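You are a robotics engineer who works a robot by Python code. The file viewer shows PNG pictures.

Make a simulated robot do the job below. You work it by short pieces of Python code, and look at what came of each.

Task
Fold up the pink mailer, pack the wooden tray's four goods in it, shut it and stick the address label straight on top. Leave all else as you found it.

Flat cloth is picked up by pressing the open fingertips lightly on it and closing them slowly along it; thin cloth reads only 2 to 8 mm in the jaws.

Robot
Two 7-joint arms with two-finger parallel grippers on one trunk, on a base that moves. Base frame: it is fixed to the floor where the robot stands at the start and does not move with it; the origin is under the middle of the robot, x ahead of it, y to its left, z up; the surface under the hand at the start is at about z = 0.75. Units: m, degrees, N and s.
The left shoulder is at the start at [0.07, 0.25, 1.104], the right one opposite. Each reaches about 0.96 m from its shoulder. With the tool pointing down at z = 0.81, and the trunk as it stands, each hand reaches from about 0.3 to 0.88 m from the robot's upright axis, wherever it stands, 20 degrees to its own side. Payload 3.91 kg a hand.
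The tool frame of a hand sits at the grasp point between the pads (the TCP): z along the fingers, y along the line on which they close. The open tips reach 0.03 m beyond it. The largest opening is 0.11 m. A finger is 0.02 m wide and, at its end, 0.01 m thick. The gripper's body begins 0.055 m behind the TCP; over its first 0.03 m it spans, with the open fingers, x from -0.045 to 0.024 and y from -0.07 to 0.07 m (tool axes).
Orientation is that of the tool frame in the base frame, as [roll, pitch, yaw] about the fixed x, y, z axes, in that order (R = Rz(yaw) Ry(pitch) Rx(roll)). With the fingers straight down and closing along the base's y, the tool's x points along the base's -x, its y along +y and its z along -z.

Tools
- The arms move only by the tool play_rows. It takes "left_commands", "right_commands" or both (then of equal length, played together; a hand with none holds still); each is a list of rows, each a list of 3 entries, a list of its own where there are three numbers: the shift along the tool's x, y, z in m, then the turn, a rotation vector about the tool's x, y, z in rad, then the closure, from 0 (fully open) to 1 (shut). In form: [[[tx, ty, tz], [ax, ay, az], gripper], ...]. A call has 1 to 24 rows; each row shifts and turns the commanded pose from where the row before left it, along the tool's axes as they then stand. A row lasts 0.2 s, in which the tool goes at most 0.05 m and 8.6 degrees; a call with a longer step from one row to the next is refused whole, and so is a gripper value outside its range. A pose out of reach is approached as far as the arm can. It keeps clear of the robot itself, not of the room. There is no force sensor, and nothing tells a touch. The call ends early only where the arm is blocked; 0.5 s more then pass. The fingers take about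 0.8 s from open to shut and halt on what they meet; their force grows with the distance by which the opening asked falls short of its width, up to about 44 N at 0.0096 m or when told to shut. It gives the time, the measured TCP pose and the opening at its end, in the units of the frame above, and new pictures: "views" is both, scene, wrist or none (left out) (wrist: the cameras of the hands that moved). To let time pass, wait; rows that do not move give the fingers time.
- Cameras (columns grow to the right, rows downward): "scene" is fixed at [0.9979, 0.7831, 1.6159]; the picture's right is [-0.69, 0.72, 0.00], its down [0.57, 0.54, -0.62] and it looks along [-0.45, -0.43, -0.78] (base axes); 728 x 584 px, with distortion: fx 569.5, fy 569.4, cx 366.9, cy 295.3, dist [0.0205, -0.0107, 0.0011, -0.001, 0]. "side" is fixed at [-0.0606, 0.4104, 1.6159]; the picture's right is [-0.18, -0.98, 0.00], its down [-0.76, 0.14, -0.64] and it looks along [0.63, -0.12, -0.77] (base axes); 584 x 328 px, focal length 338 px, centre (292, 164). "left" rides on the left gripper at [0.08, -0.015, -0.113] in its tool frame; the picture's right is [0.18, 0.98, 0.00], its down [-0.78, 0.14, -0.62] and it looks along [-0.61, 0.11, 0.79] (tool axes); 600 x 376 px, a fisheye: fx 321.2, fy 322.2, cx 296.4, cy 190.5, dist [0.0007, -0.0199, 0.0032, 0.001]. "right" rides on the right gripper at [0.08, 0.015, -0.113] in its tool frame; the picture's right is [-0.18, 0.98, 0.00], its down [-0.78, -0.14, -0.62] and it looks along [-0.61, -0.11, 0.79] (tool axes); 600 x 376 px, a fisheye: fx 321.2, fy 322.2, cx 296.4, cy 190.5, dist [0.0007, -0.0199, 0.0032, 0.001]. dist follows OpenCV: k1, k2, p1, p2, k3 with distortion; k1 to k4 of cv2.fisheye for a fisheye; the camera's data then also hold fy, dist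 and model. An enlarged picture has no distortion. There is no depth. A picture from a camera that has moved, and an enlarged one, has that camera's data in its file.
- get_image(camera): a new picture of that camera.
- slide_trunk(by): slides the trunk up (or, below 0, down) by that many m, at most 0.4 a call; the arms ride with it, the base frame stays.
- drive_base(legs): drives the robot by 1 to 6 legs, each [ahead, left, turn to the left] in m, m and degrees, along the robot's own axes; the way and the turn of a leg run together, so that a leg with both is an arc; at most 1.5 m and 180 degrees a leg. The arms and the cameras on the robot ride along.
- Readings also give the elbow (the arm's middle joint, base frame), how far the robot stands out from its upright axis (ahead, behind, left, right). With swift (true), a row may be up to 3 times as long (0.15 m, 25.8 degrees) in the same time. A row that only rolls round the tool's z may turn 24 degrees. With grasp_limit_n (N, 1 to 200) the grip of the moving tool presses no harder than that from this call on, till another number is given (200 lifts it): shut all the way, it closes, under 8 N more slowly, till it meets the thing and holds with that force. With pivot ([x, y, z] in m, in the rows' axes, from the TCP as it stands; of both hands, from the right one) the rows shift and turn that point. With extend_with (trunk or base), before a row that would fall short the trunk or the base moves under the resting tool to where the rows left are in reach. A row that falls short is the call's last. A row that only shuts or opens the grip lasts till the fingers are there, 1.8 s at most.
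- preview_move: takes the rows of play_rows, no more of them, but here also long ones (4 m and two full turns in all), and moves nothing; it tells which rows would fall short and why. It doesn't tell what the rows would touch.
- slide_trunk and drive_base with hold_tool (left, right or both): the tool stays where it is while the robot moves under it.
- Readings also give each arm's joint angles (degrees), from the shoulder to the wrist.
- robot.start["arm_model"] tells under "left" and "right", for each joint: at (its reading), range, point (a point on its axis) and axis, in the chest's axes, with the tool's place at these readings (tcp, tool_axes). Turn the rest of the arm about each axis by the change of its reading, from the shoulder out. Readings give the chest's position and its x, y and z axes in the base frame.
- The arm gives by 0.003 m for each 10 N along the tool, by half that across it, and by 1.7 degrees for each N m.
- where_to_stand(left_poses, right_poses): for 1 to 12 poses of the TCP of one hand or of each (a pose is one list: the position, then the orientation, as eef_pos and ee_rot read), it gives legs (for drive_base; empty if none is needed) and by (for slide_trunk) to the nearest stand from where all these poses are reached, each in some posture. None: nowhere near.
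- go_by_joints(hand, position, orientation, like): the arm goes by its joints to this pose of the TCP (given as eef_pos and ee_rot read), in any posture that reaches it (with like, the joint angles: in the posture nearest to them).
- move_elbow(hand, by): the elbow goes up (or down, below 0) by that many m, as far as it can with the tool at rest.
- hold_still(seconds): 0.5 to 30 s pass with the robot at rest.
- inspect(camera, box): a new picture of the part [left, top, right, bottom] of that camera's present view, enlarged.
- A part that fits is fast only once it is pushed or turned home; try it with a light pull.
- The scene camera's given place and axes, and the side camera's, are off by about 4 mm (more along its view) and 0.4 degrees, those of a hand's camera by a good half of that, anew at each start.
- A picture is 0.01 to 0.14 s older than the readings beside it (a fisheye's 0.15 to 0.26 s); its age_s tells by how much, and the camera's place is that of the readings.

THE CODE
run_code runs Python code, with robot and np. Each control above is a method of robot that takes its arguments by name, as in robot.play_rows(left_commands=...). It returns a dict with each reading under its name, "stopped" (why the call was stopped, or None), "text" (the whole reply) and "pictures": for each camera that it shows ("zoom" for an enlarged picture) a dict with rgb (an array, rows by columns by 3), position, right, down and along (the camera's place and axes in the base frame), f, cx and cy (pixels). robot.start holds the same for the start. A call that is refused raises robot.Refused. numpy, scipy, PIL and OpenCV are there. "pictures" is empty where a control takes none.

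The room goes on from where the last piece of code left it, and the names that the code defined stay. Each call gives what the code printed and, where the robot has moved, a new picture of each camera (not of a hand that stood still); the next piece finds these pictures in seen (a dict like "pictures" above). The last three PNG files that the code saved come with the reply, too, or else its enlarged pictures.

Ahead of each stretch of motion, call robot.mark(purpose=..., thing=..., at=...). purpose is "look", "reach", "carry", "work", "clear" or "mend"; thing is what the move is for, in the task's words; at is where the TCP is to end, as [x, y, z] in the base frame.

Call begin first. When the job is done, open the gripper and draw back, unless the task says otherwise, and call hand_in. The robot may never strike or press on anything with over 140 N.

Request:
begin()

```text
The code runs in /workdir/runs/start0.
time: 0.0
left_eef_pos: [0.38, 0.5384, 1.0591]
left_ee_rot: [-179.8, 0.0, -179.9]
left_opening: 0.11
left_joint angles: [-46.4, 85.2, 73.4, 115.7, 99.1, -115.4, 23.5]
left_elbow: [0.0639, 0.6489, 1.0889]
right_eef_pos: [0.4944, 0.0831, 1.0642]
right_ee_rot: [180.0, -0.1, 180.0]
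right_opening: 0.1099
right_joint angles: [95.0, 5.9, -72.8, 93.8, -83.7, 107.1, -90.5]
right_elbow: [0.4688, -0.274, 1.144]
trunk travel left (down, up): [-0.539, 0.401]
robot x, y, heading: [0.0021, -0.0028, -0.1]
stands out: [0.547, 0.29, 0.721, 0.336]
chest position: [0.0029, 0.0016, 1.1036]
chest axes: [[1.0, 0.0, -0.0031], [0.0, 1.0, -0.0021], [0.0031, 0.0021, 1.0]]
at 0 s; pictures: scene, right, left, side
```

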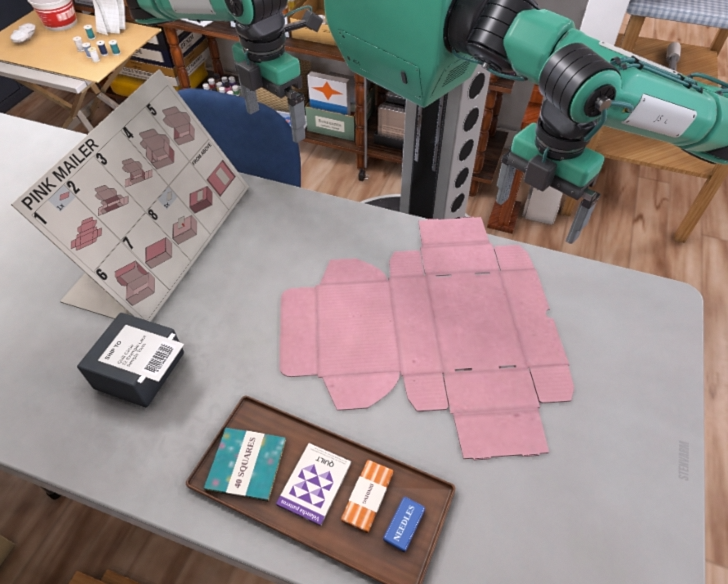

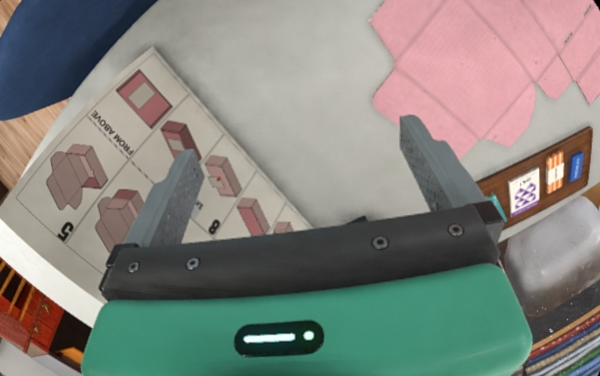

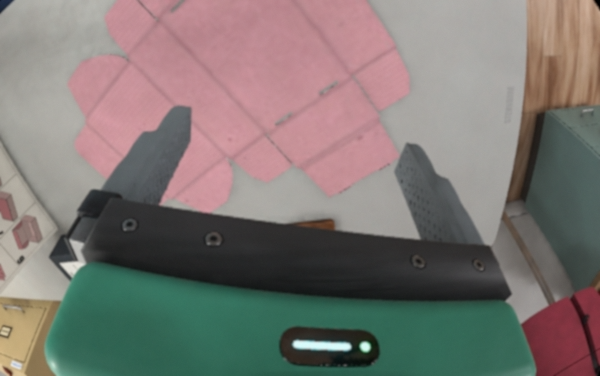

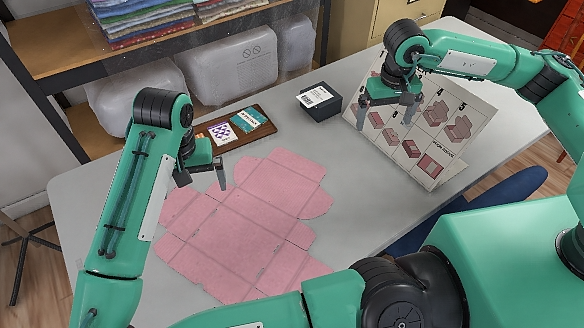

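```python
import pprint
from PIL import Image
print(robot.start.keys())
pprint.pprint(robot.start['arm_model'])
for k,v in robot.start['pictures'].items():
    print(k,{a:b for a,b in v.items() if a!='rgb'}, v['rgb'].shape)
r=robot.inspect(camera='scene',box=[0,60,260,330]); Image.fromarray(r['pictures']['zoom']['rgb']).save('card.png'); print(r['text'])
print({a:b for a,b in r['pictures']['zoom'].items() if a!='rgb'})
r=robot.inspect(camera='scene',box=[270,200,590,470]); Image.fromarray(r['pictures']['zoom']['rgb']).save('blank.png')
r=robot.inspect(camera='side',box=[330,40,510,200]); Image.fromarray(r['pictures']['zoom']['rgb']).save('card2.png')
```

```text
dict_keys(['stopped', 'text', 'time', 'left_eef_pos', 'left_ee_rot', 'left_opening', 'left_joint angles', 'left_elbow', 'right_eef_pos', 'right_ee_rot', 'right_opening', 'right_joint angles', 'right_elbow', 'trunk travel left (down, up)', 'robot x, y, heading', 'stands out', 'chest position', 'chest axes', 'pictures', 'arm_model'])
{'left': {'at': [-46.41, 85.21, 73.35, 115.71, 99.06, -115.45, 23.47],
          'axis': [[0.0, -1.0, -0.0021],
                   [0.6917, 0.0016, -0.7222],
                   [0.0603, -0.9966, 0.0556],
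                   [0.4566, -0.022, -0.8894],
                   [-0.8259, 0.3612, -0.4329],
                   [-0.3985, -0.9172, -0.0049],
                   [-0.0052, -0.0031, 1.0]],
          'point': [[0.0666, 0.172, 0.0009],
                    [0.0666, 0.2476, 0.0011],
                    [0.0594, 0.3672, -0.0056],
                    [0.0602, 0.6479, -0.0121],
                    [0.1646, 0.6237, 0.0421],
                    [0.3724, 0.5329, 0.151],
                    [0.3727, 0.533, 0.096]],
          'range': [[-66.0, 170.0],
                    [-23.0, 147.0],
                    [-147.0, 147.0],
                    [2.0, 144.0],
                    [-164.0, 164.0],
                    [-115.0, 115.0],
                    [-172.0, 172.0]],
          'slides': [False, False, False, False, False, False, False],
          'tcp': [0.3734, 0.5335, -0.039],
          'tool_axes': [[-1.0, 0.0003, -0.0052],
                        [0.0003, 1.0, 0.0031],
                        [0.0052, 0.0031, -1.0]]},
 'right': {'at': [94.99, 5.95, -72.85, 93.78, -83.73, 107.14, -90.49],
           'axis': [[0.0, -1.0, -0.0021],
                    [0.09, 0.0021, -0.9959],
                    [0.9906, -0.1038, 0.0893],
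                    [-0.1164, -0.2954, 0.9483],
                    [0.0066, 0.9545, 0.2981],
                    [-1.0, 0.0085, -0.005],
                    [0.0051, 0.0036, -1.0]],
           'point': [[0.0666, -0.1768, 0.0002],
                     [0.0666, -0.2524, 0.0],
                     [0.1855, -0.2648, 0.0107],
                     [0.4643, -0.2749, 0.0418],
                     [0.4849, -0.1627, 0.0793],
                     [0.4866, 0.0775, 0.1543],
                     [0.4869, 0.0777, 0.0993]],
           'range': [[-66.0, 170.0],
                     [-23.0, 147.0],
                     [-147.0, 147.0],
                     [2.0, 144.0],
                     [-164.0, 164.0],
                     [-115.0, 115.0],
                     [-172.0, 172.0]],
           'slides': [False, False, False, False, False, False, False],
           'tcp': [0.4875, 0.0781, -0.0357],
           'tool_axes': [[-1.0, 0.0, -0.0051],
                         [0.0, 1.0, 0.0036],
                         [0.0051, 0.0036, -1.0]]}}
scene {'position': array([0.9979, 0.7831, 1.6159]), 'right': array([-0.6904,  0.7234,  0.    ]), 'down': array([ 0.5658,  0.54  , -0.6231]), 'along': array([-0.4507, -0.4302, -0.7821]), 'f': 569.5, 'cx': 366.9, 'cy': 295.3, 'fy': 569.4, 'dist': array([ 0.0205, -0.0107,  0.0011, -0.001 ,  0.    ]), 'model': 'radial', 'age_s': 0.087} (584, 728, 3)
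right {'position': array([0.4153, 0.0969, 1.178 ]), 'right': array([ 1.781e-01,  9.840e-01, -6.000e-04]), 'down': array([ 0.7769, -0.1402,  0.6138]), 'along': array([ 0.604 , -0.1097, -0.7894]), 'f': 321.2, 'cx': 296.4, 'cy': 190.5, 'fy': 322.2, 'dist': array([ 0.0007, -0.0199,  0.0032,  0.001 ]), 'model': 'fisheye', 'age_s': 0.202} (376, 600, 3)
left {'position': array([0.3   , 0.5247, 1.1732]), 'right': array([-1.775e-01,  9.841e-01,  1.000e-04]), 'down': array([0.777 , 0.1401, 0.6137]), 'along': array([ 0.6039,  0.109 , -0.7895]), 'f': 321.2, 'cx': 296.4, 'cy': 190.5, 'fy': 322.2, 'dist': array([ 0.0007, -0.0199,  0.0032,  0.001 ]), 'model': 'fisheye', 'age_s': 0.221} (376, 600, 3)
side {'position': array([-0.0606,  0.4104,  1.6159]), 'right': array([-0.1821, -0.9833,  0.    ]), 'down': array([-0.7563,  0.1401, -0.639 ]), 'along': array([ 0.6283, -0.1164, -0.7692]), 'f': 338.1, 'cx': 292.0, 'cy': 164.0, 'age_s': 0.049} (328, 584, 3)
2.16 times; it has an f, cx and cy of its own
{'position': array([0.9979, 0.7831, 1.6159]), 'right': array([-0.6904,  0.7234,  0.    ]), 'down': array([ 0.5658,  0.54  , -0.6231]), 'along': array([-0.4507, -0.4302, -0.7821]), 'f': 1228.5, 'cx': 802.1, 'cy': 506.2, 'age_s': 0.087}
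at 0 s; pictures: card.png, blank.png, card2.png
```

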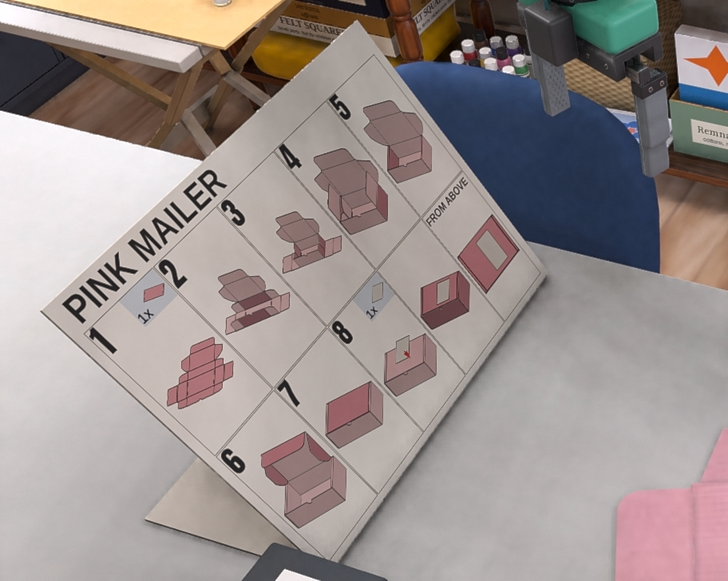

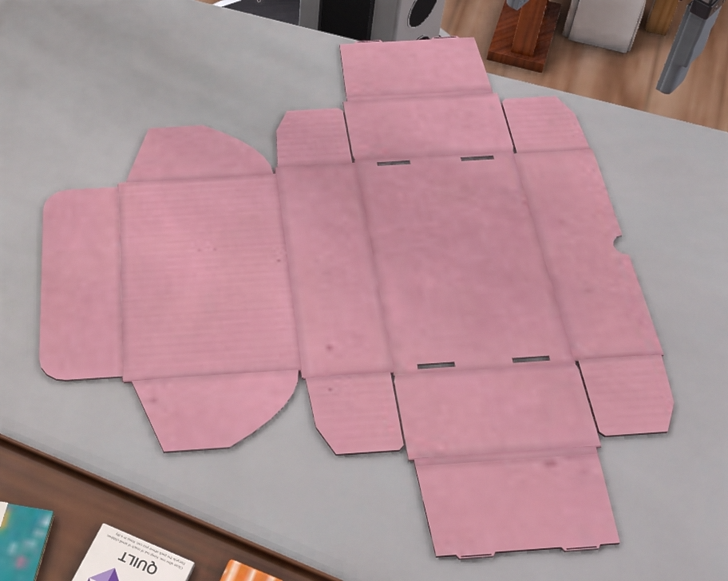

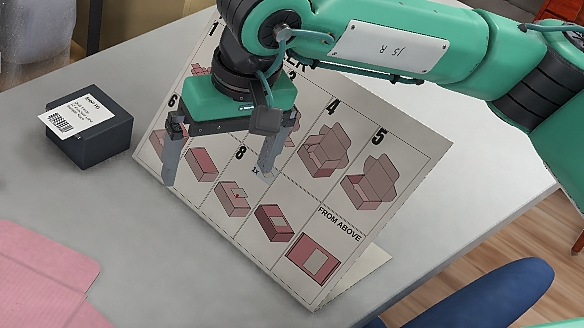

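```python
import cv2
def zoom(cam,box,name=None):
    r=robot.inspect(camera=cam,box=box); p=r['pictures']['zoom']
    if name: Image.fromarray(p['rgb']).save(name)
    return p
a=zoom('scene',[45,170,145,270],'c1.png')
b=zoom('scene',[110,95,210,195],'c2.png')
c=zoom('scene',[105,205,215,315],'c3.png')
```

```text
at 0 s; pictures: c1.png, c2.png, c3.png
```

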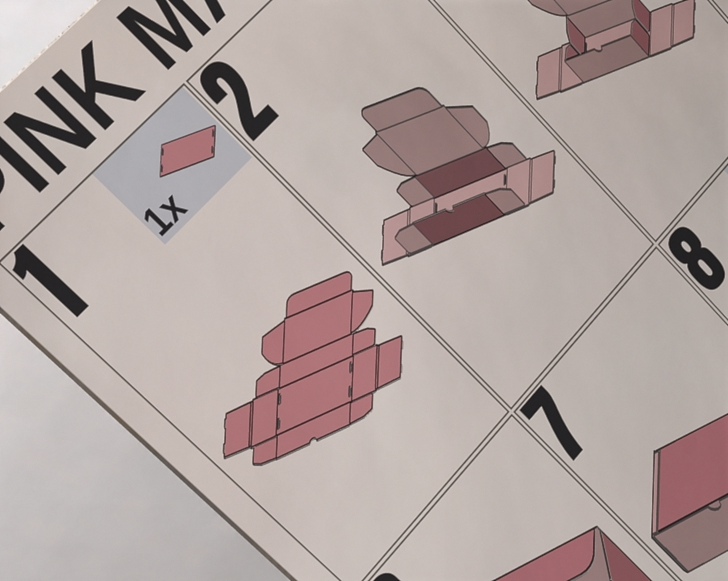

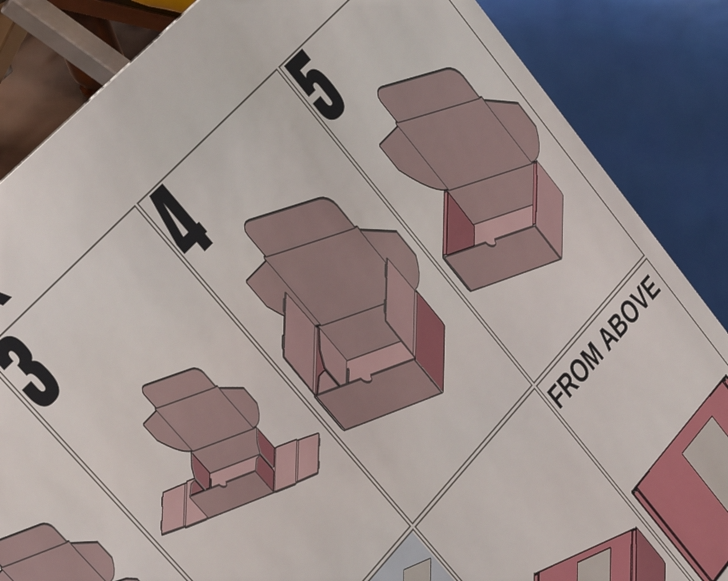

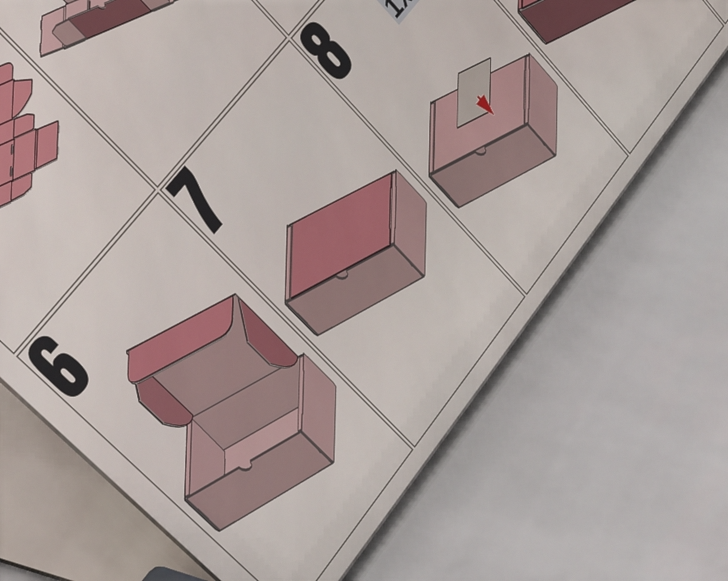

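```python
from scipy.spatial.transform import Rotation as Rot
def proj(p,P):
    P=np.atleast_2d(np.asarray(P,float)); d=P-p['position']
    x=d@p['right']; y=d@p['down']; z=d@p['along']
    a=x/z; b=y/z
    fy=p.get('fy',p['f'])
    m=p.get('model')
    if m=='radial':
        k1,k2,p1,p2,k3=p['dist']; r2=a*a+b*b; s=1+k1*r2+k2*r2**2+k3*r2**3
        a,b=a*s+2*p1*a*b+p2*(r2+2*a*a), b*s+p1*(r2+2*b*b)+2*p2*a*b
    elif m=='fisheye':
        r=np.hypot(x,y); th=np.arctan2(r,z); k=p['dist']
        td=th*(1+k[0]*th**2+k[1]*th**4+k[2]*th**6+k[3]*th**8)
        a=td*x/np.maximum(r,1e-12); b=td*y/np.maximum(r,1e-12)
    return np.stack([p['f']*a+p['cx'], fy*b+p['cy']],-1)
def ray(p,uv):
    u,v=uv; fy=p.get('fy',p['f']); a=(u-p['cx'])/p['f']; b=(v-p['cy'])/fy
    m=p.get('model')
    if m=='radial':
        q=cv2.undistortPoints(np.array([[[a,b]]],float),np.eye(3),np.array(p['dist'],float))[0,0]; d=np.array([q[0],q[1],1])
    elif m=='fisheye':
        td=np.hypot(a,b); th=td; k=p['dist']
        for i in range(20): th=td/(1+k[0]*th**2+k[1]*th**4+k[2]*th**6+k[3]*th**8)
        d=np.array([np.sin(th)*a/max(td,1e-12),np.sin(th)*b/max(td,1e-12),np.cos(th)])
    else: d=np.array([a,b,1])
    w=d[0]*p['right']+d[1]*p['down']+d[2]*p['along']
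    return w/np.linalg.norm(w)
def onz(p,uv,z):
    d=ray(p,uv); return p['position']+d*(z-p['position'][2])/d[2]
def tri(*obs):
    A=np.zeros((3,3)); b=np.zeros(3)
    for p,uv in obs:
        d=ray(p,uv); M=np.eye(3)-np.outer(d,d); A+=M; b+=M@p['position']
    X=np.linalg.solve(A,b)
    return X,[float(np.linalg.norm(np.cross(X-p['position'],ray(p,uv)))) for p,uv in obs]
def ortho(p,x0,x1,y0,y1,z,res=0.001):
    # picture: up = +x, left = +y
    xs=np.arange(x1,x0,-res); ys=np.arange(y1,y0,-res)
    X,Y=np.meshgrid(xs,ys,indexing='ij')
    uv=proj(p,np.stack([X.ravel(),Y.ravel(),np.full(X.size,z)],-1)).astype(np.float32)
    return cv2.remap(p['rgb'],uv[:,0].reshape(X.shape),uv[:,1].reshape(X.shape),cv2.INTER_CUBIC)
S0=robot.start['pictures']
im=ortho(S0['scene'],0.1,1.0,-0.3,0.95,0.75).copy()
for x in np.arange(0.1,1.0,0.1):
    v=int((1.0-x)*1000); cv2.line(im,(0,v),(1250,v),(0,0,255),1); cv2.putText(im,'%.1f'%x,(2,v-2),0,0.5,(255,0,0),1)
for y in np.arange(-0.3,0.95,0.1):
    u=int((0.95-y)*1000); cv2.line(im,(u,0),(u,900),(0,0,255),1); cv2.putText(im,'%.1f'%y,(u+2,12),0,0.5,(255,0,0),1)
Image.fromarray(im).save('top.png')
im=ortho(S0['side'],0.1,1.0,-0.3,0.95,0.75).copy()
for x in np.arange(0.1,1.0,0.1):
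    v=int((1.0-x)*1000); cv2.line(im,(0,v),(1250,v),(0,0,255),1); cv2.putText(im,'%.1f'%x,(2,v-2),0,0.5,(255,0,0),1)
for y in np.arange(-0.3,0.95,0.1):
    u=int((0.95-y)*1000); cv2.line(im,(u,0),(u,900),(0,0,255),1); cv2.putText(im,'%.1f'%y,(u+2,12),0,0.5,(255,0,0),1)
Image.fromarray(im).save('top2.png')
# card rectified
p=zoom('scene',[0,60,260,330])
p2=zoom('scene',[0,65,255,325])
src=np.float32([[42,312],[359,21],[547,279],[334,563]])
H=cv2.getPerspectiveTransform(src,np.float32([[0,0],[1400,0],[1400,1000],[0,1000]]))
out=np.zeros((1000,1400,3),np.uint8)
X,Y=np.meshgrid(np.arange(1400),np.arange(1000))
q=cv2.perspectiveTransform(np.stack([X,Y],-1).astype(np.float32).reshape(1,-1,2),np.linalg.inv(H))[0]
dirs=np.outer((q[:,0]-p['cx'])/p['f'],p['right'])+np.outer((q[:,1]-p['cy'])/p['f'],p['down'])+p['along']
P=p['position']+dirs
for bx in [[x,y,x+120,y+100] for x in (0,70,140) for y in (65,140,225)]:
    z=zoom('scene',bx); uv=proj(z,P).astype(np.float32); h,w=z['rgb'].shape[:2]
    ok=((uv[:,0]>2)&(uv[:,0]<w-3)&(uv[:,1]>2)&(uv[:,1]<h-3)).reshape(1000,1400)
    o=cv2.remap(z['rgb'],uv[:,0].reshape(1000,1400),uv[:,1].reshape(1000,1400),cv2.INTER_CUBIC); out[ok]=o[ok]
Image.fromarray(out).save('cardr.png')
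```

```text
at 0 s; pictures: top.png, top2.png, cardr.png
```

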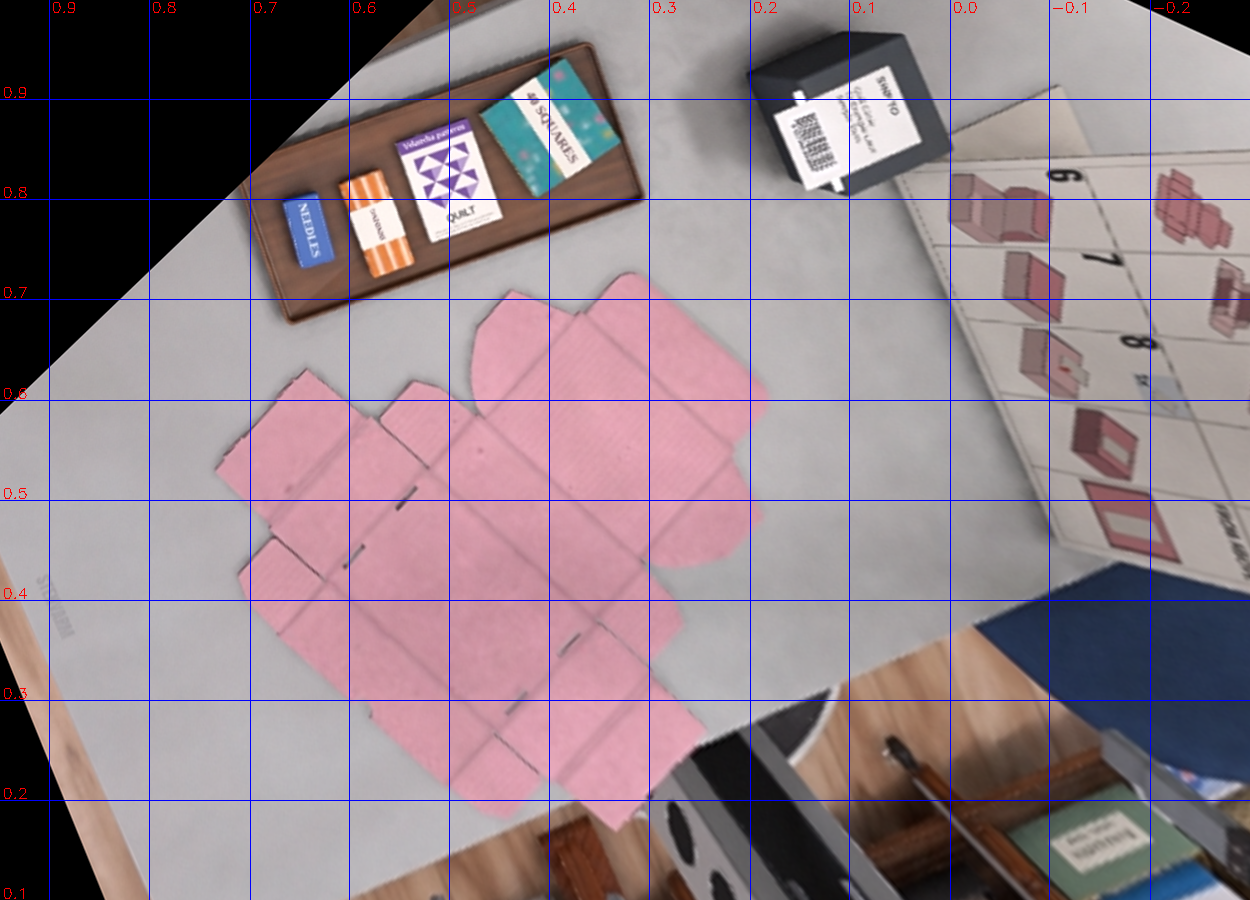

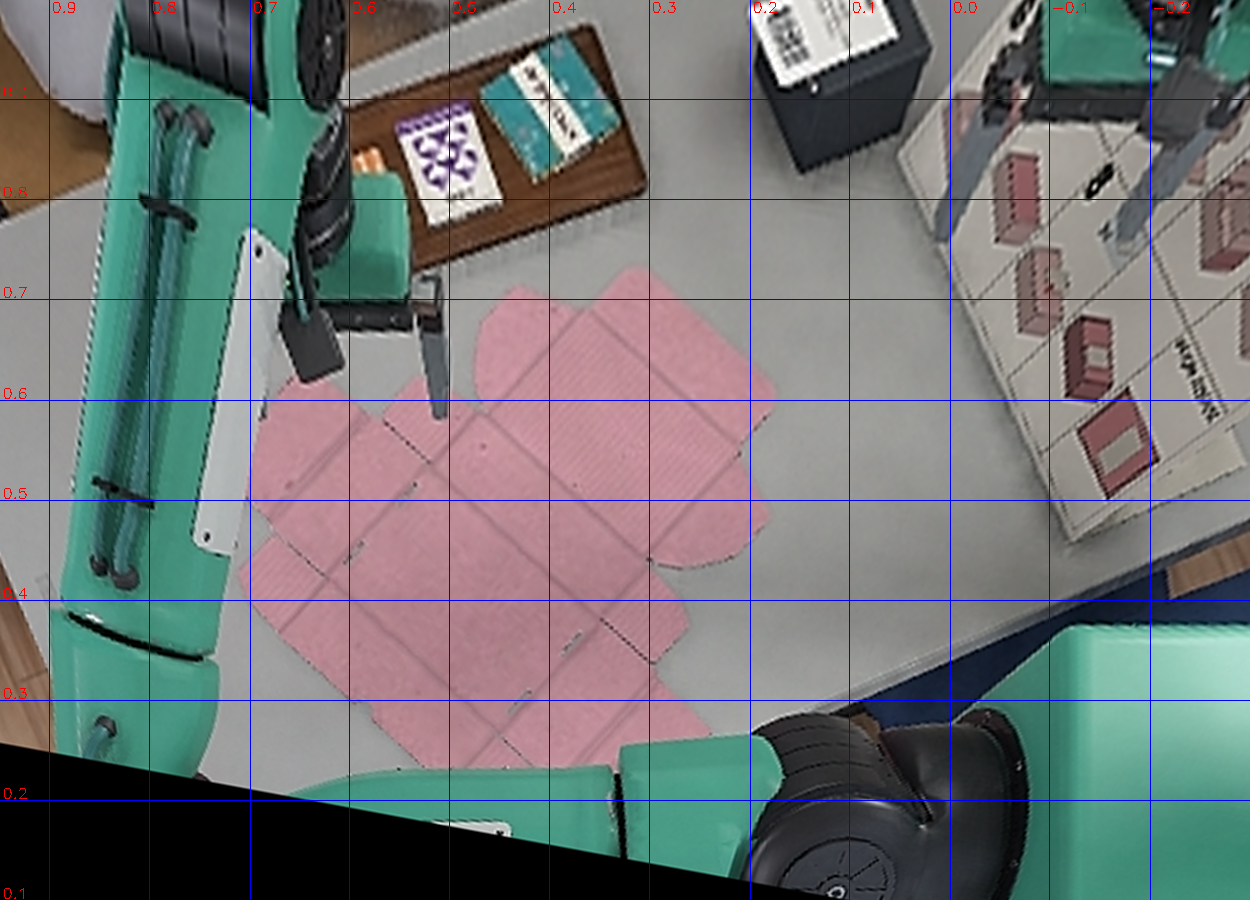

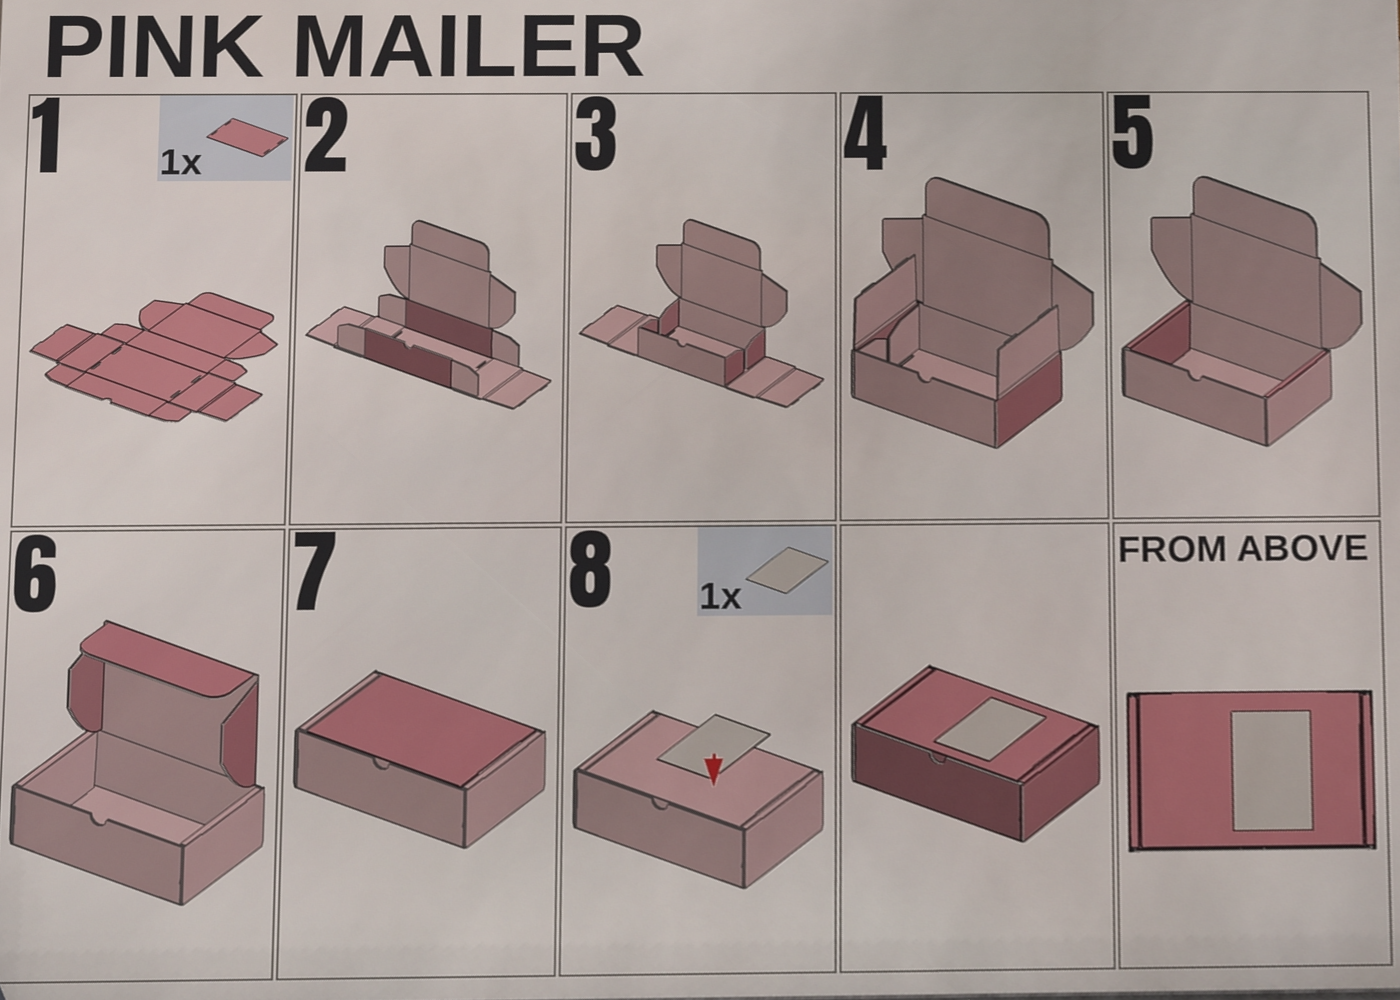

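```python
def mosaic(cam,C,ang,ur,vr,z,res=0.0005,tile=110):
    # picture: right=+u (direction ang), up=+v (ang+90)
    U=np.array([np.cos(np.radians(ang)),np.sin(np.radians(ang)),0]); V=np.array([-U[1],U[0],0])
    us=np.arange(ur[0],ur[1],res); vs=np.arange(vr[1],vr[0],-res)
    A,B=np.meshgrid(us,vs)
    P=np.array([C[0],C[1],z])+A.reshape(-1,1)*U+B.reshape(-1,1)*V
    full=robot.get_image(camera=cam)['pictures'][cam]
    h,w=full['rgb'].shape[:2]
    uv=proj(full,P); 
    out=np.zeros(A.shape+(3,),np.uint8)
    x0,x1=max(0,uv[:,0].min()),min(w,uv[:,0].max()); y0,y1=max(0,uv[:,1].min()),min(h,uv[:,1].max())
    tw=w/5; th=h/5
    for x in np.arange(x0,x1,tw*0.85):
        for y in np.arange(y0,y1,th*0.85):
            bx=[int(min(x,w-tw)),int(min(y,h-th))]; bx+= [int(bx[0]+tw),int(bx[1]+th)]
            if not ((uv[:,0]>bx[0])&(uv[:,0]<bx[2])&(uv[:,1]>bx[1])&(uv[:,1]<bx[3])).any(): continue
            zz=zoom(cam,bx); q=proj(zz,P).astype(np.float32); hh,ww=zz['rgb'].shape[:2]
            ok=((q[:,0]>2)&(q[:,0]<ww-3)&(q[:,1]>2)&(q[:,1]<hh-3)).reshape(A.shape)
            o=cv2.remap(zz['rgb'],q[:,0].reshape(A.shape),q[:,1].reshape(A.shape),cv2.INTER_LINEAR); out[ok]=o[ok]
    return out
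def ticks(im,ur,vr,res,step=0.05):
    im=im.copy()
    for u in np.arange(np.ceil(ur[0]/step)*step,ur[1],step):
        for v in np.arange(np.ceil(vr[0]/step)*step,vr[1],step):
            x=int(round((u-ur[0])/res)); y=int(round((vr[1]-v)/res)); cv2.drawMarker(im,(x,y),(0,0,255),cv2.MARKER_CROSS,7,1)
        cv2.putText(im,'%.2f'%u,(x-15,12),0,0.4,(255,0,0),1)
    for v in np.arange(np.ceil(vr[0]/step)*step,vr[1],step):
        cv2.putText(im,'%.2f'%v,(2,int((vr[1]-v)/res)+4),0,0.4,(255,0,0),1)
    return im
ur=(-0.3,0.3); vr=(-0.4,0.2)
for cam in ['scene','side']:
    m=mosaic(cam,[0.399,0.488],47.5,ur,vr,0.752)
    Image.fromarray(ticks(m,ur,vr,0.0005)).save('m_%s.png'%cam)
```

```text
at 0 s; pictures: m_scene.png, m_side.png
```

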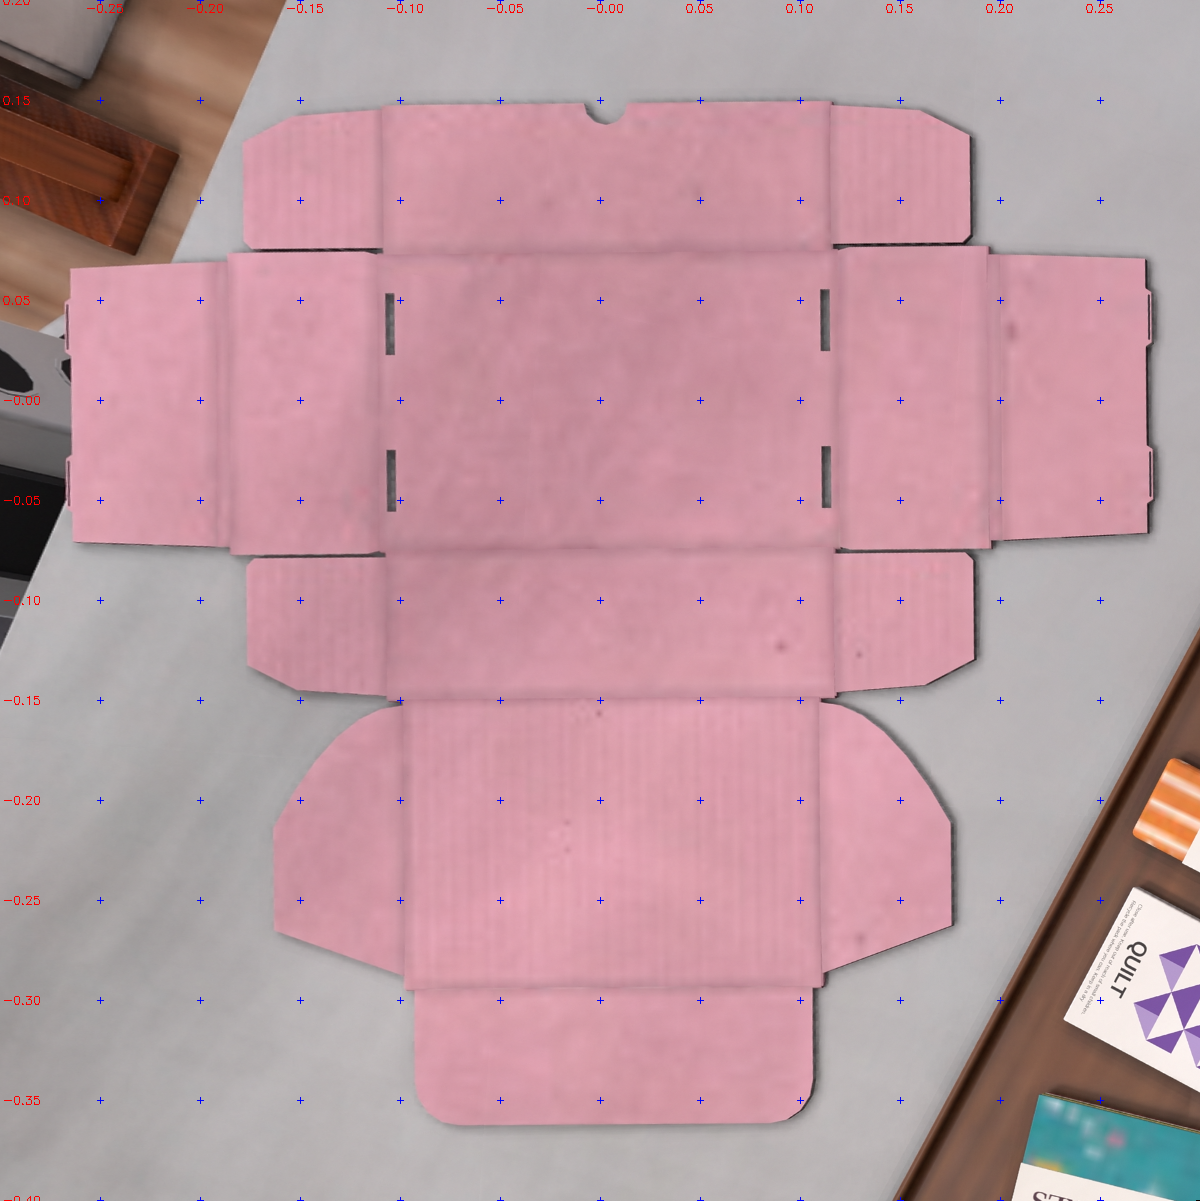

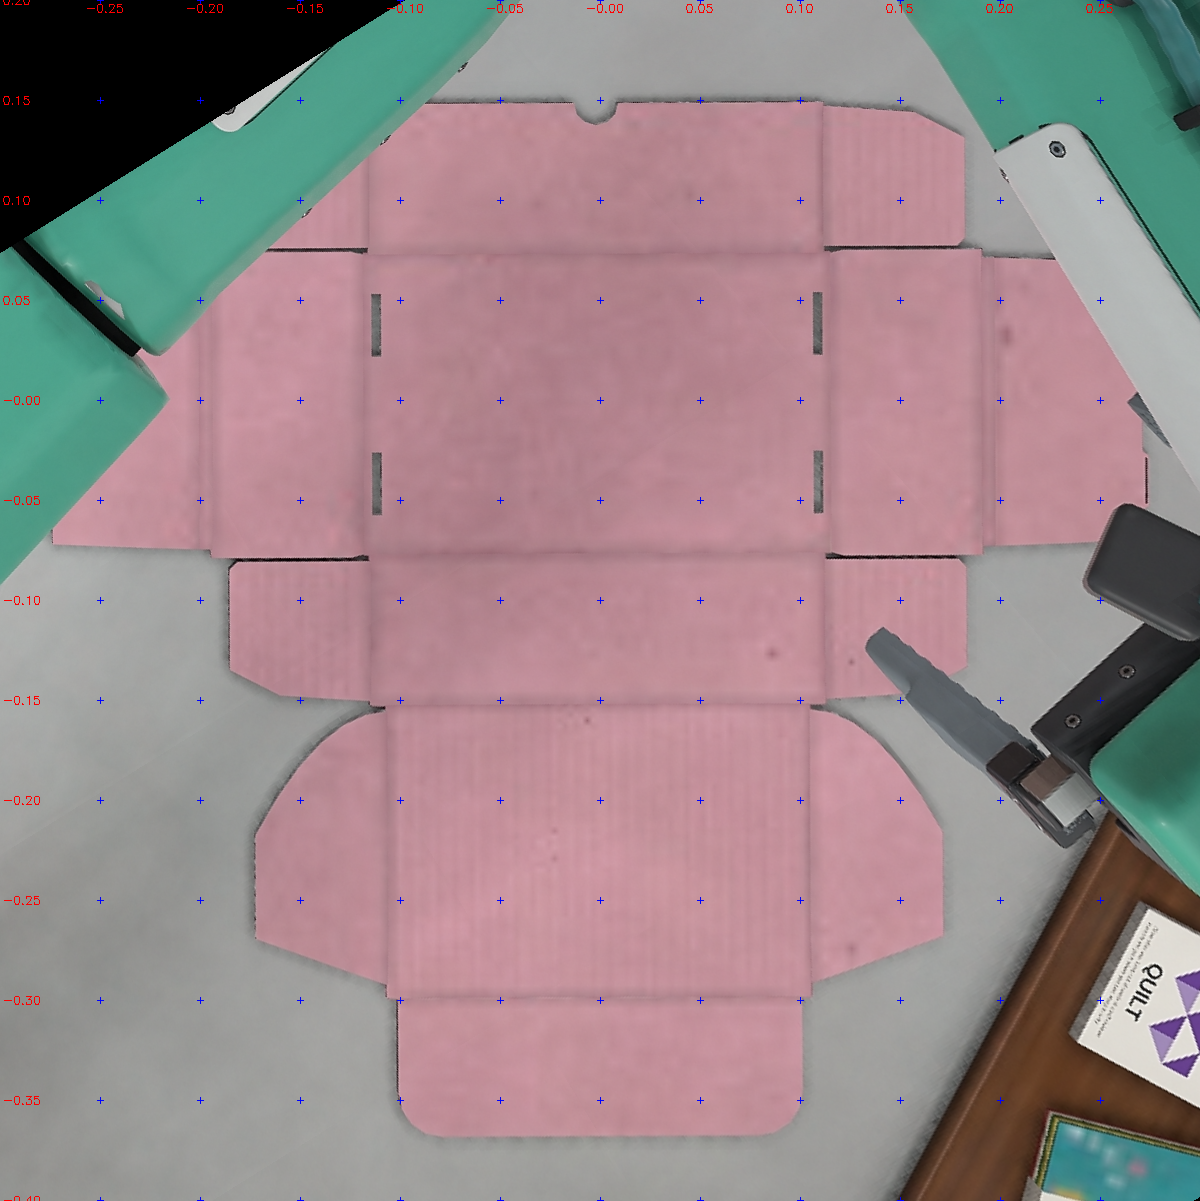

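```python
a=zoom('scene',[480,365,600,465],'c1.png')
b=zoom('scene',[70,305,195,410],'c2.png')
c=zoom('scene',[195,410,440,570],'c3.png')
```

```text
at 0 s; pictures: c1.png, c2.png, c3.png
```

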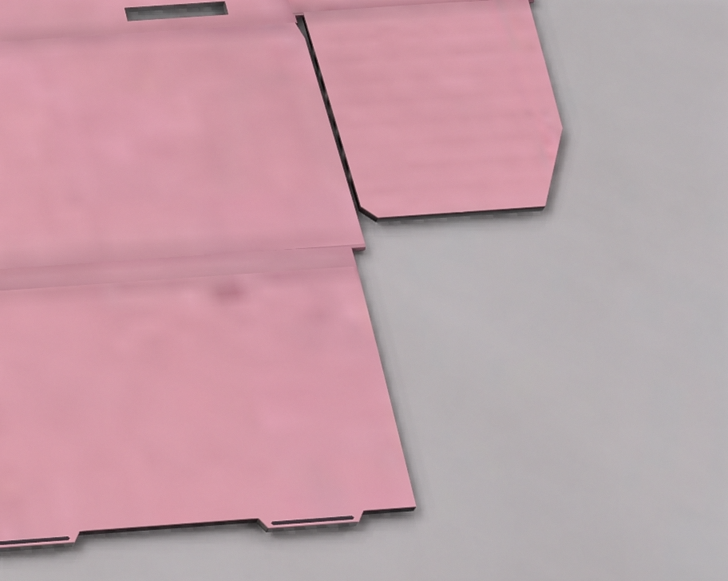

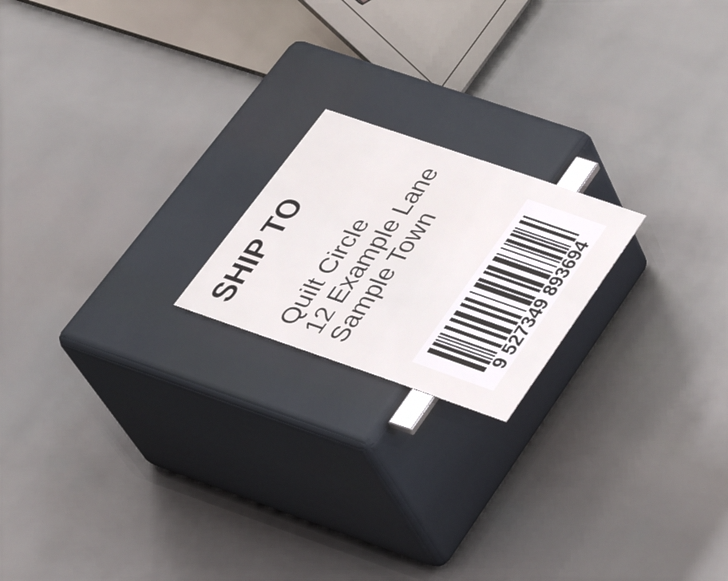

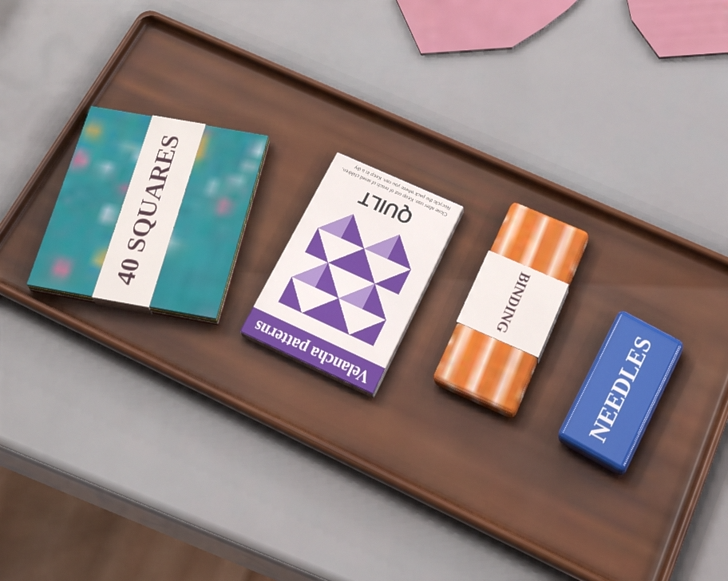

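```python
a=zoom('side',[285,75,355,125],'c1.png')
b=zoom('scene',[485,130,615,250],'c2.png')
c=zoom('scene',[215,20,335,150],'c3.png')
```

```text
at 0 s; pictures: c1.png, c2.png, c3.png
```

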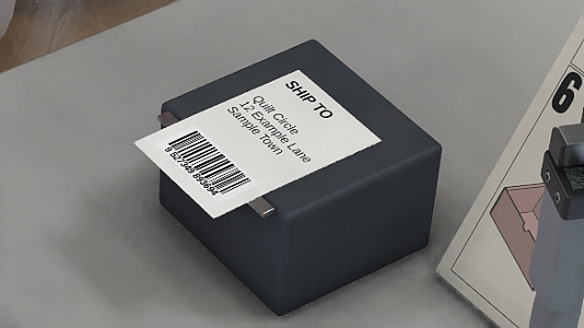

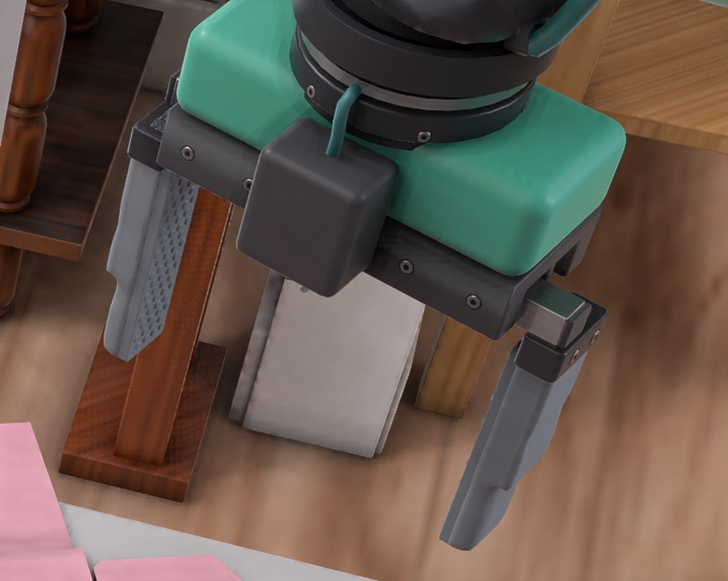

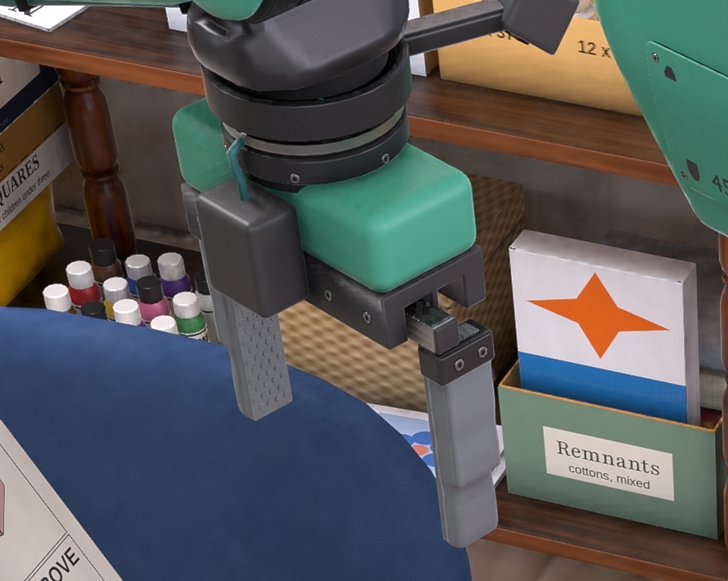

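```python
from scipy.optimize import least_squares
ur=(-0.3,0.3); vr=(-0.4,0.2); res=0.0004
MS={cam:mosaic(cam,[0.399,0.488],47.5,ur,vr,0.752,res) for cam in ['scene','side','left','right']}
CAM={cam:robot.get_image(camera=cam)['pictures'][cam] for cam in MS}
for cam in ['left','right']:
    Image.fromarray(cv2.resize(ticks(MS[cam],ur,vr,res),(1200,1200))).save('m_%s.png'%cam)
```

```text
at 0 s; pictures: m_left.png, m_right.png
```

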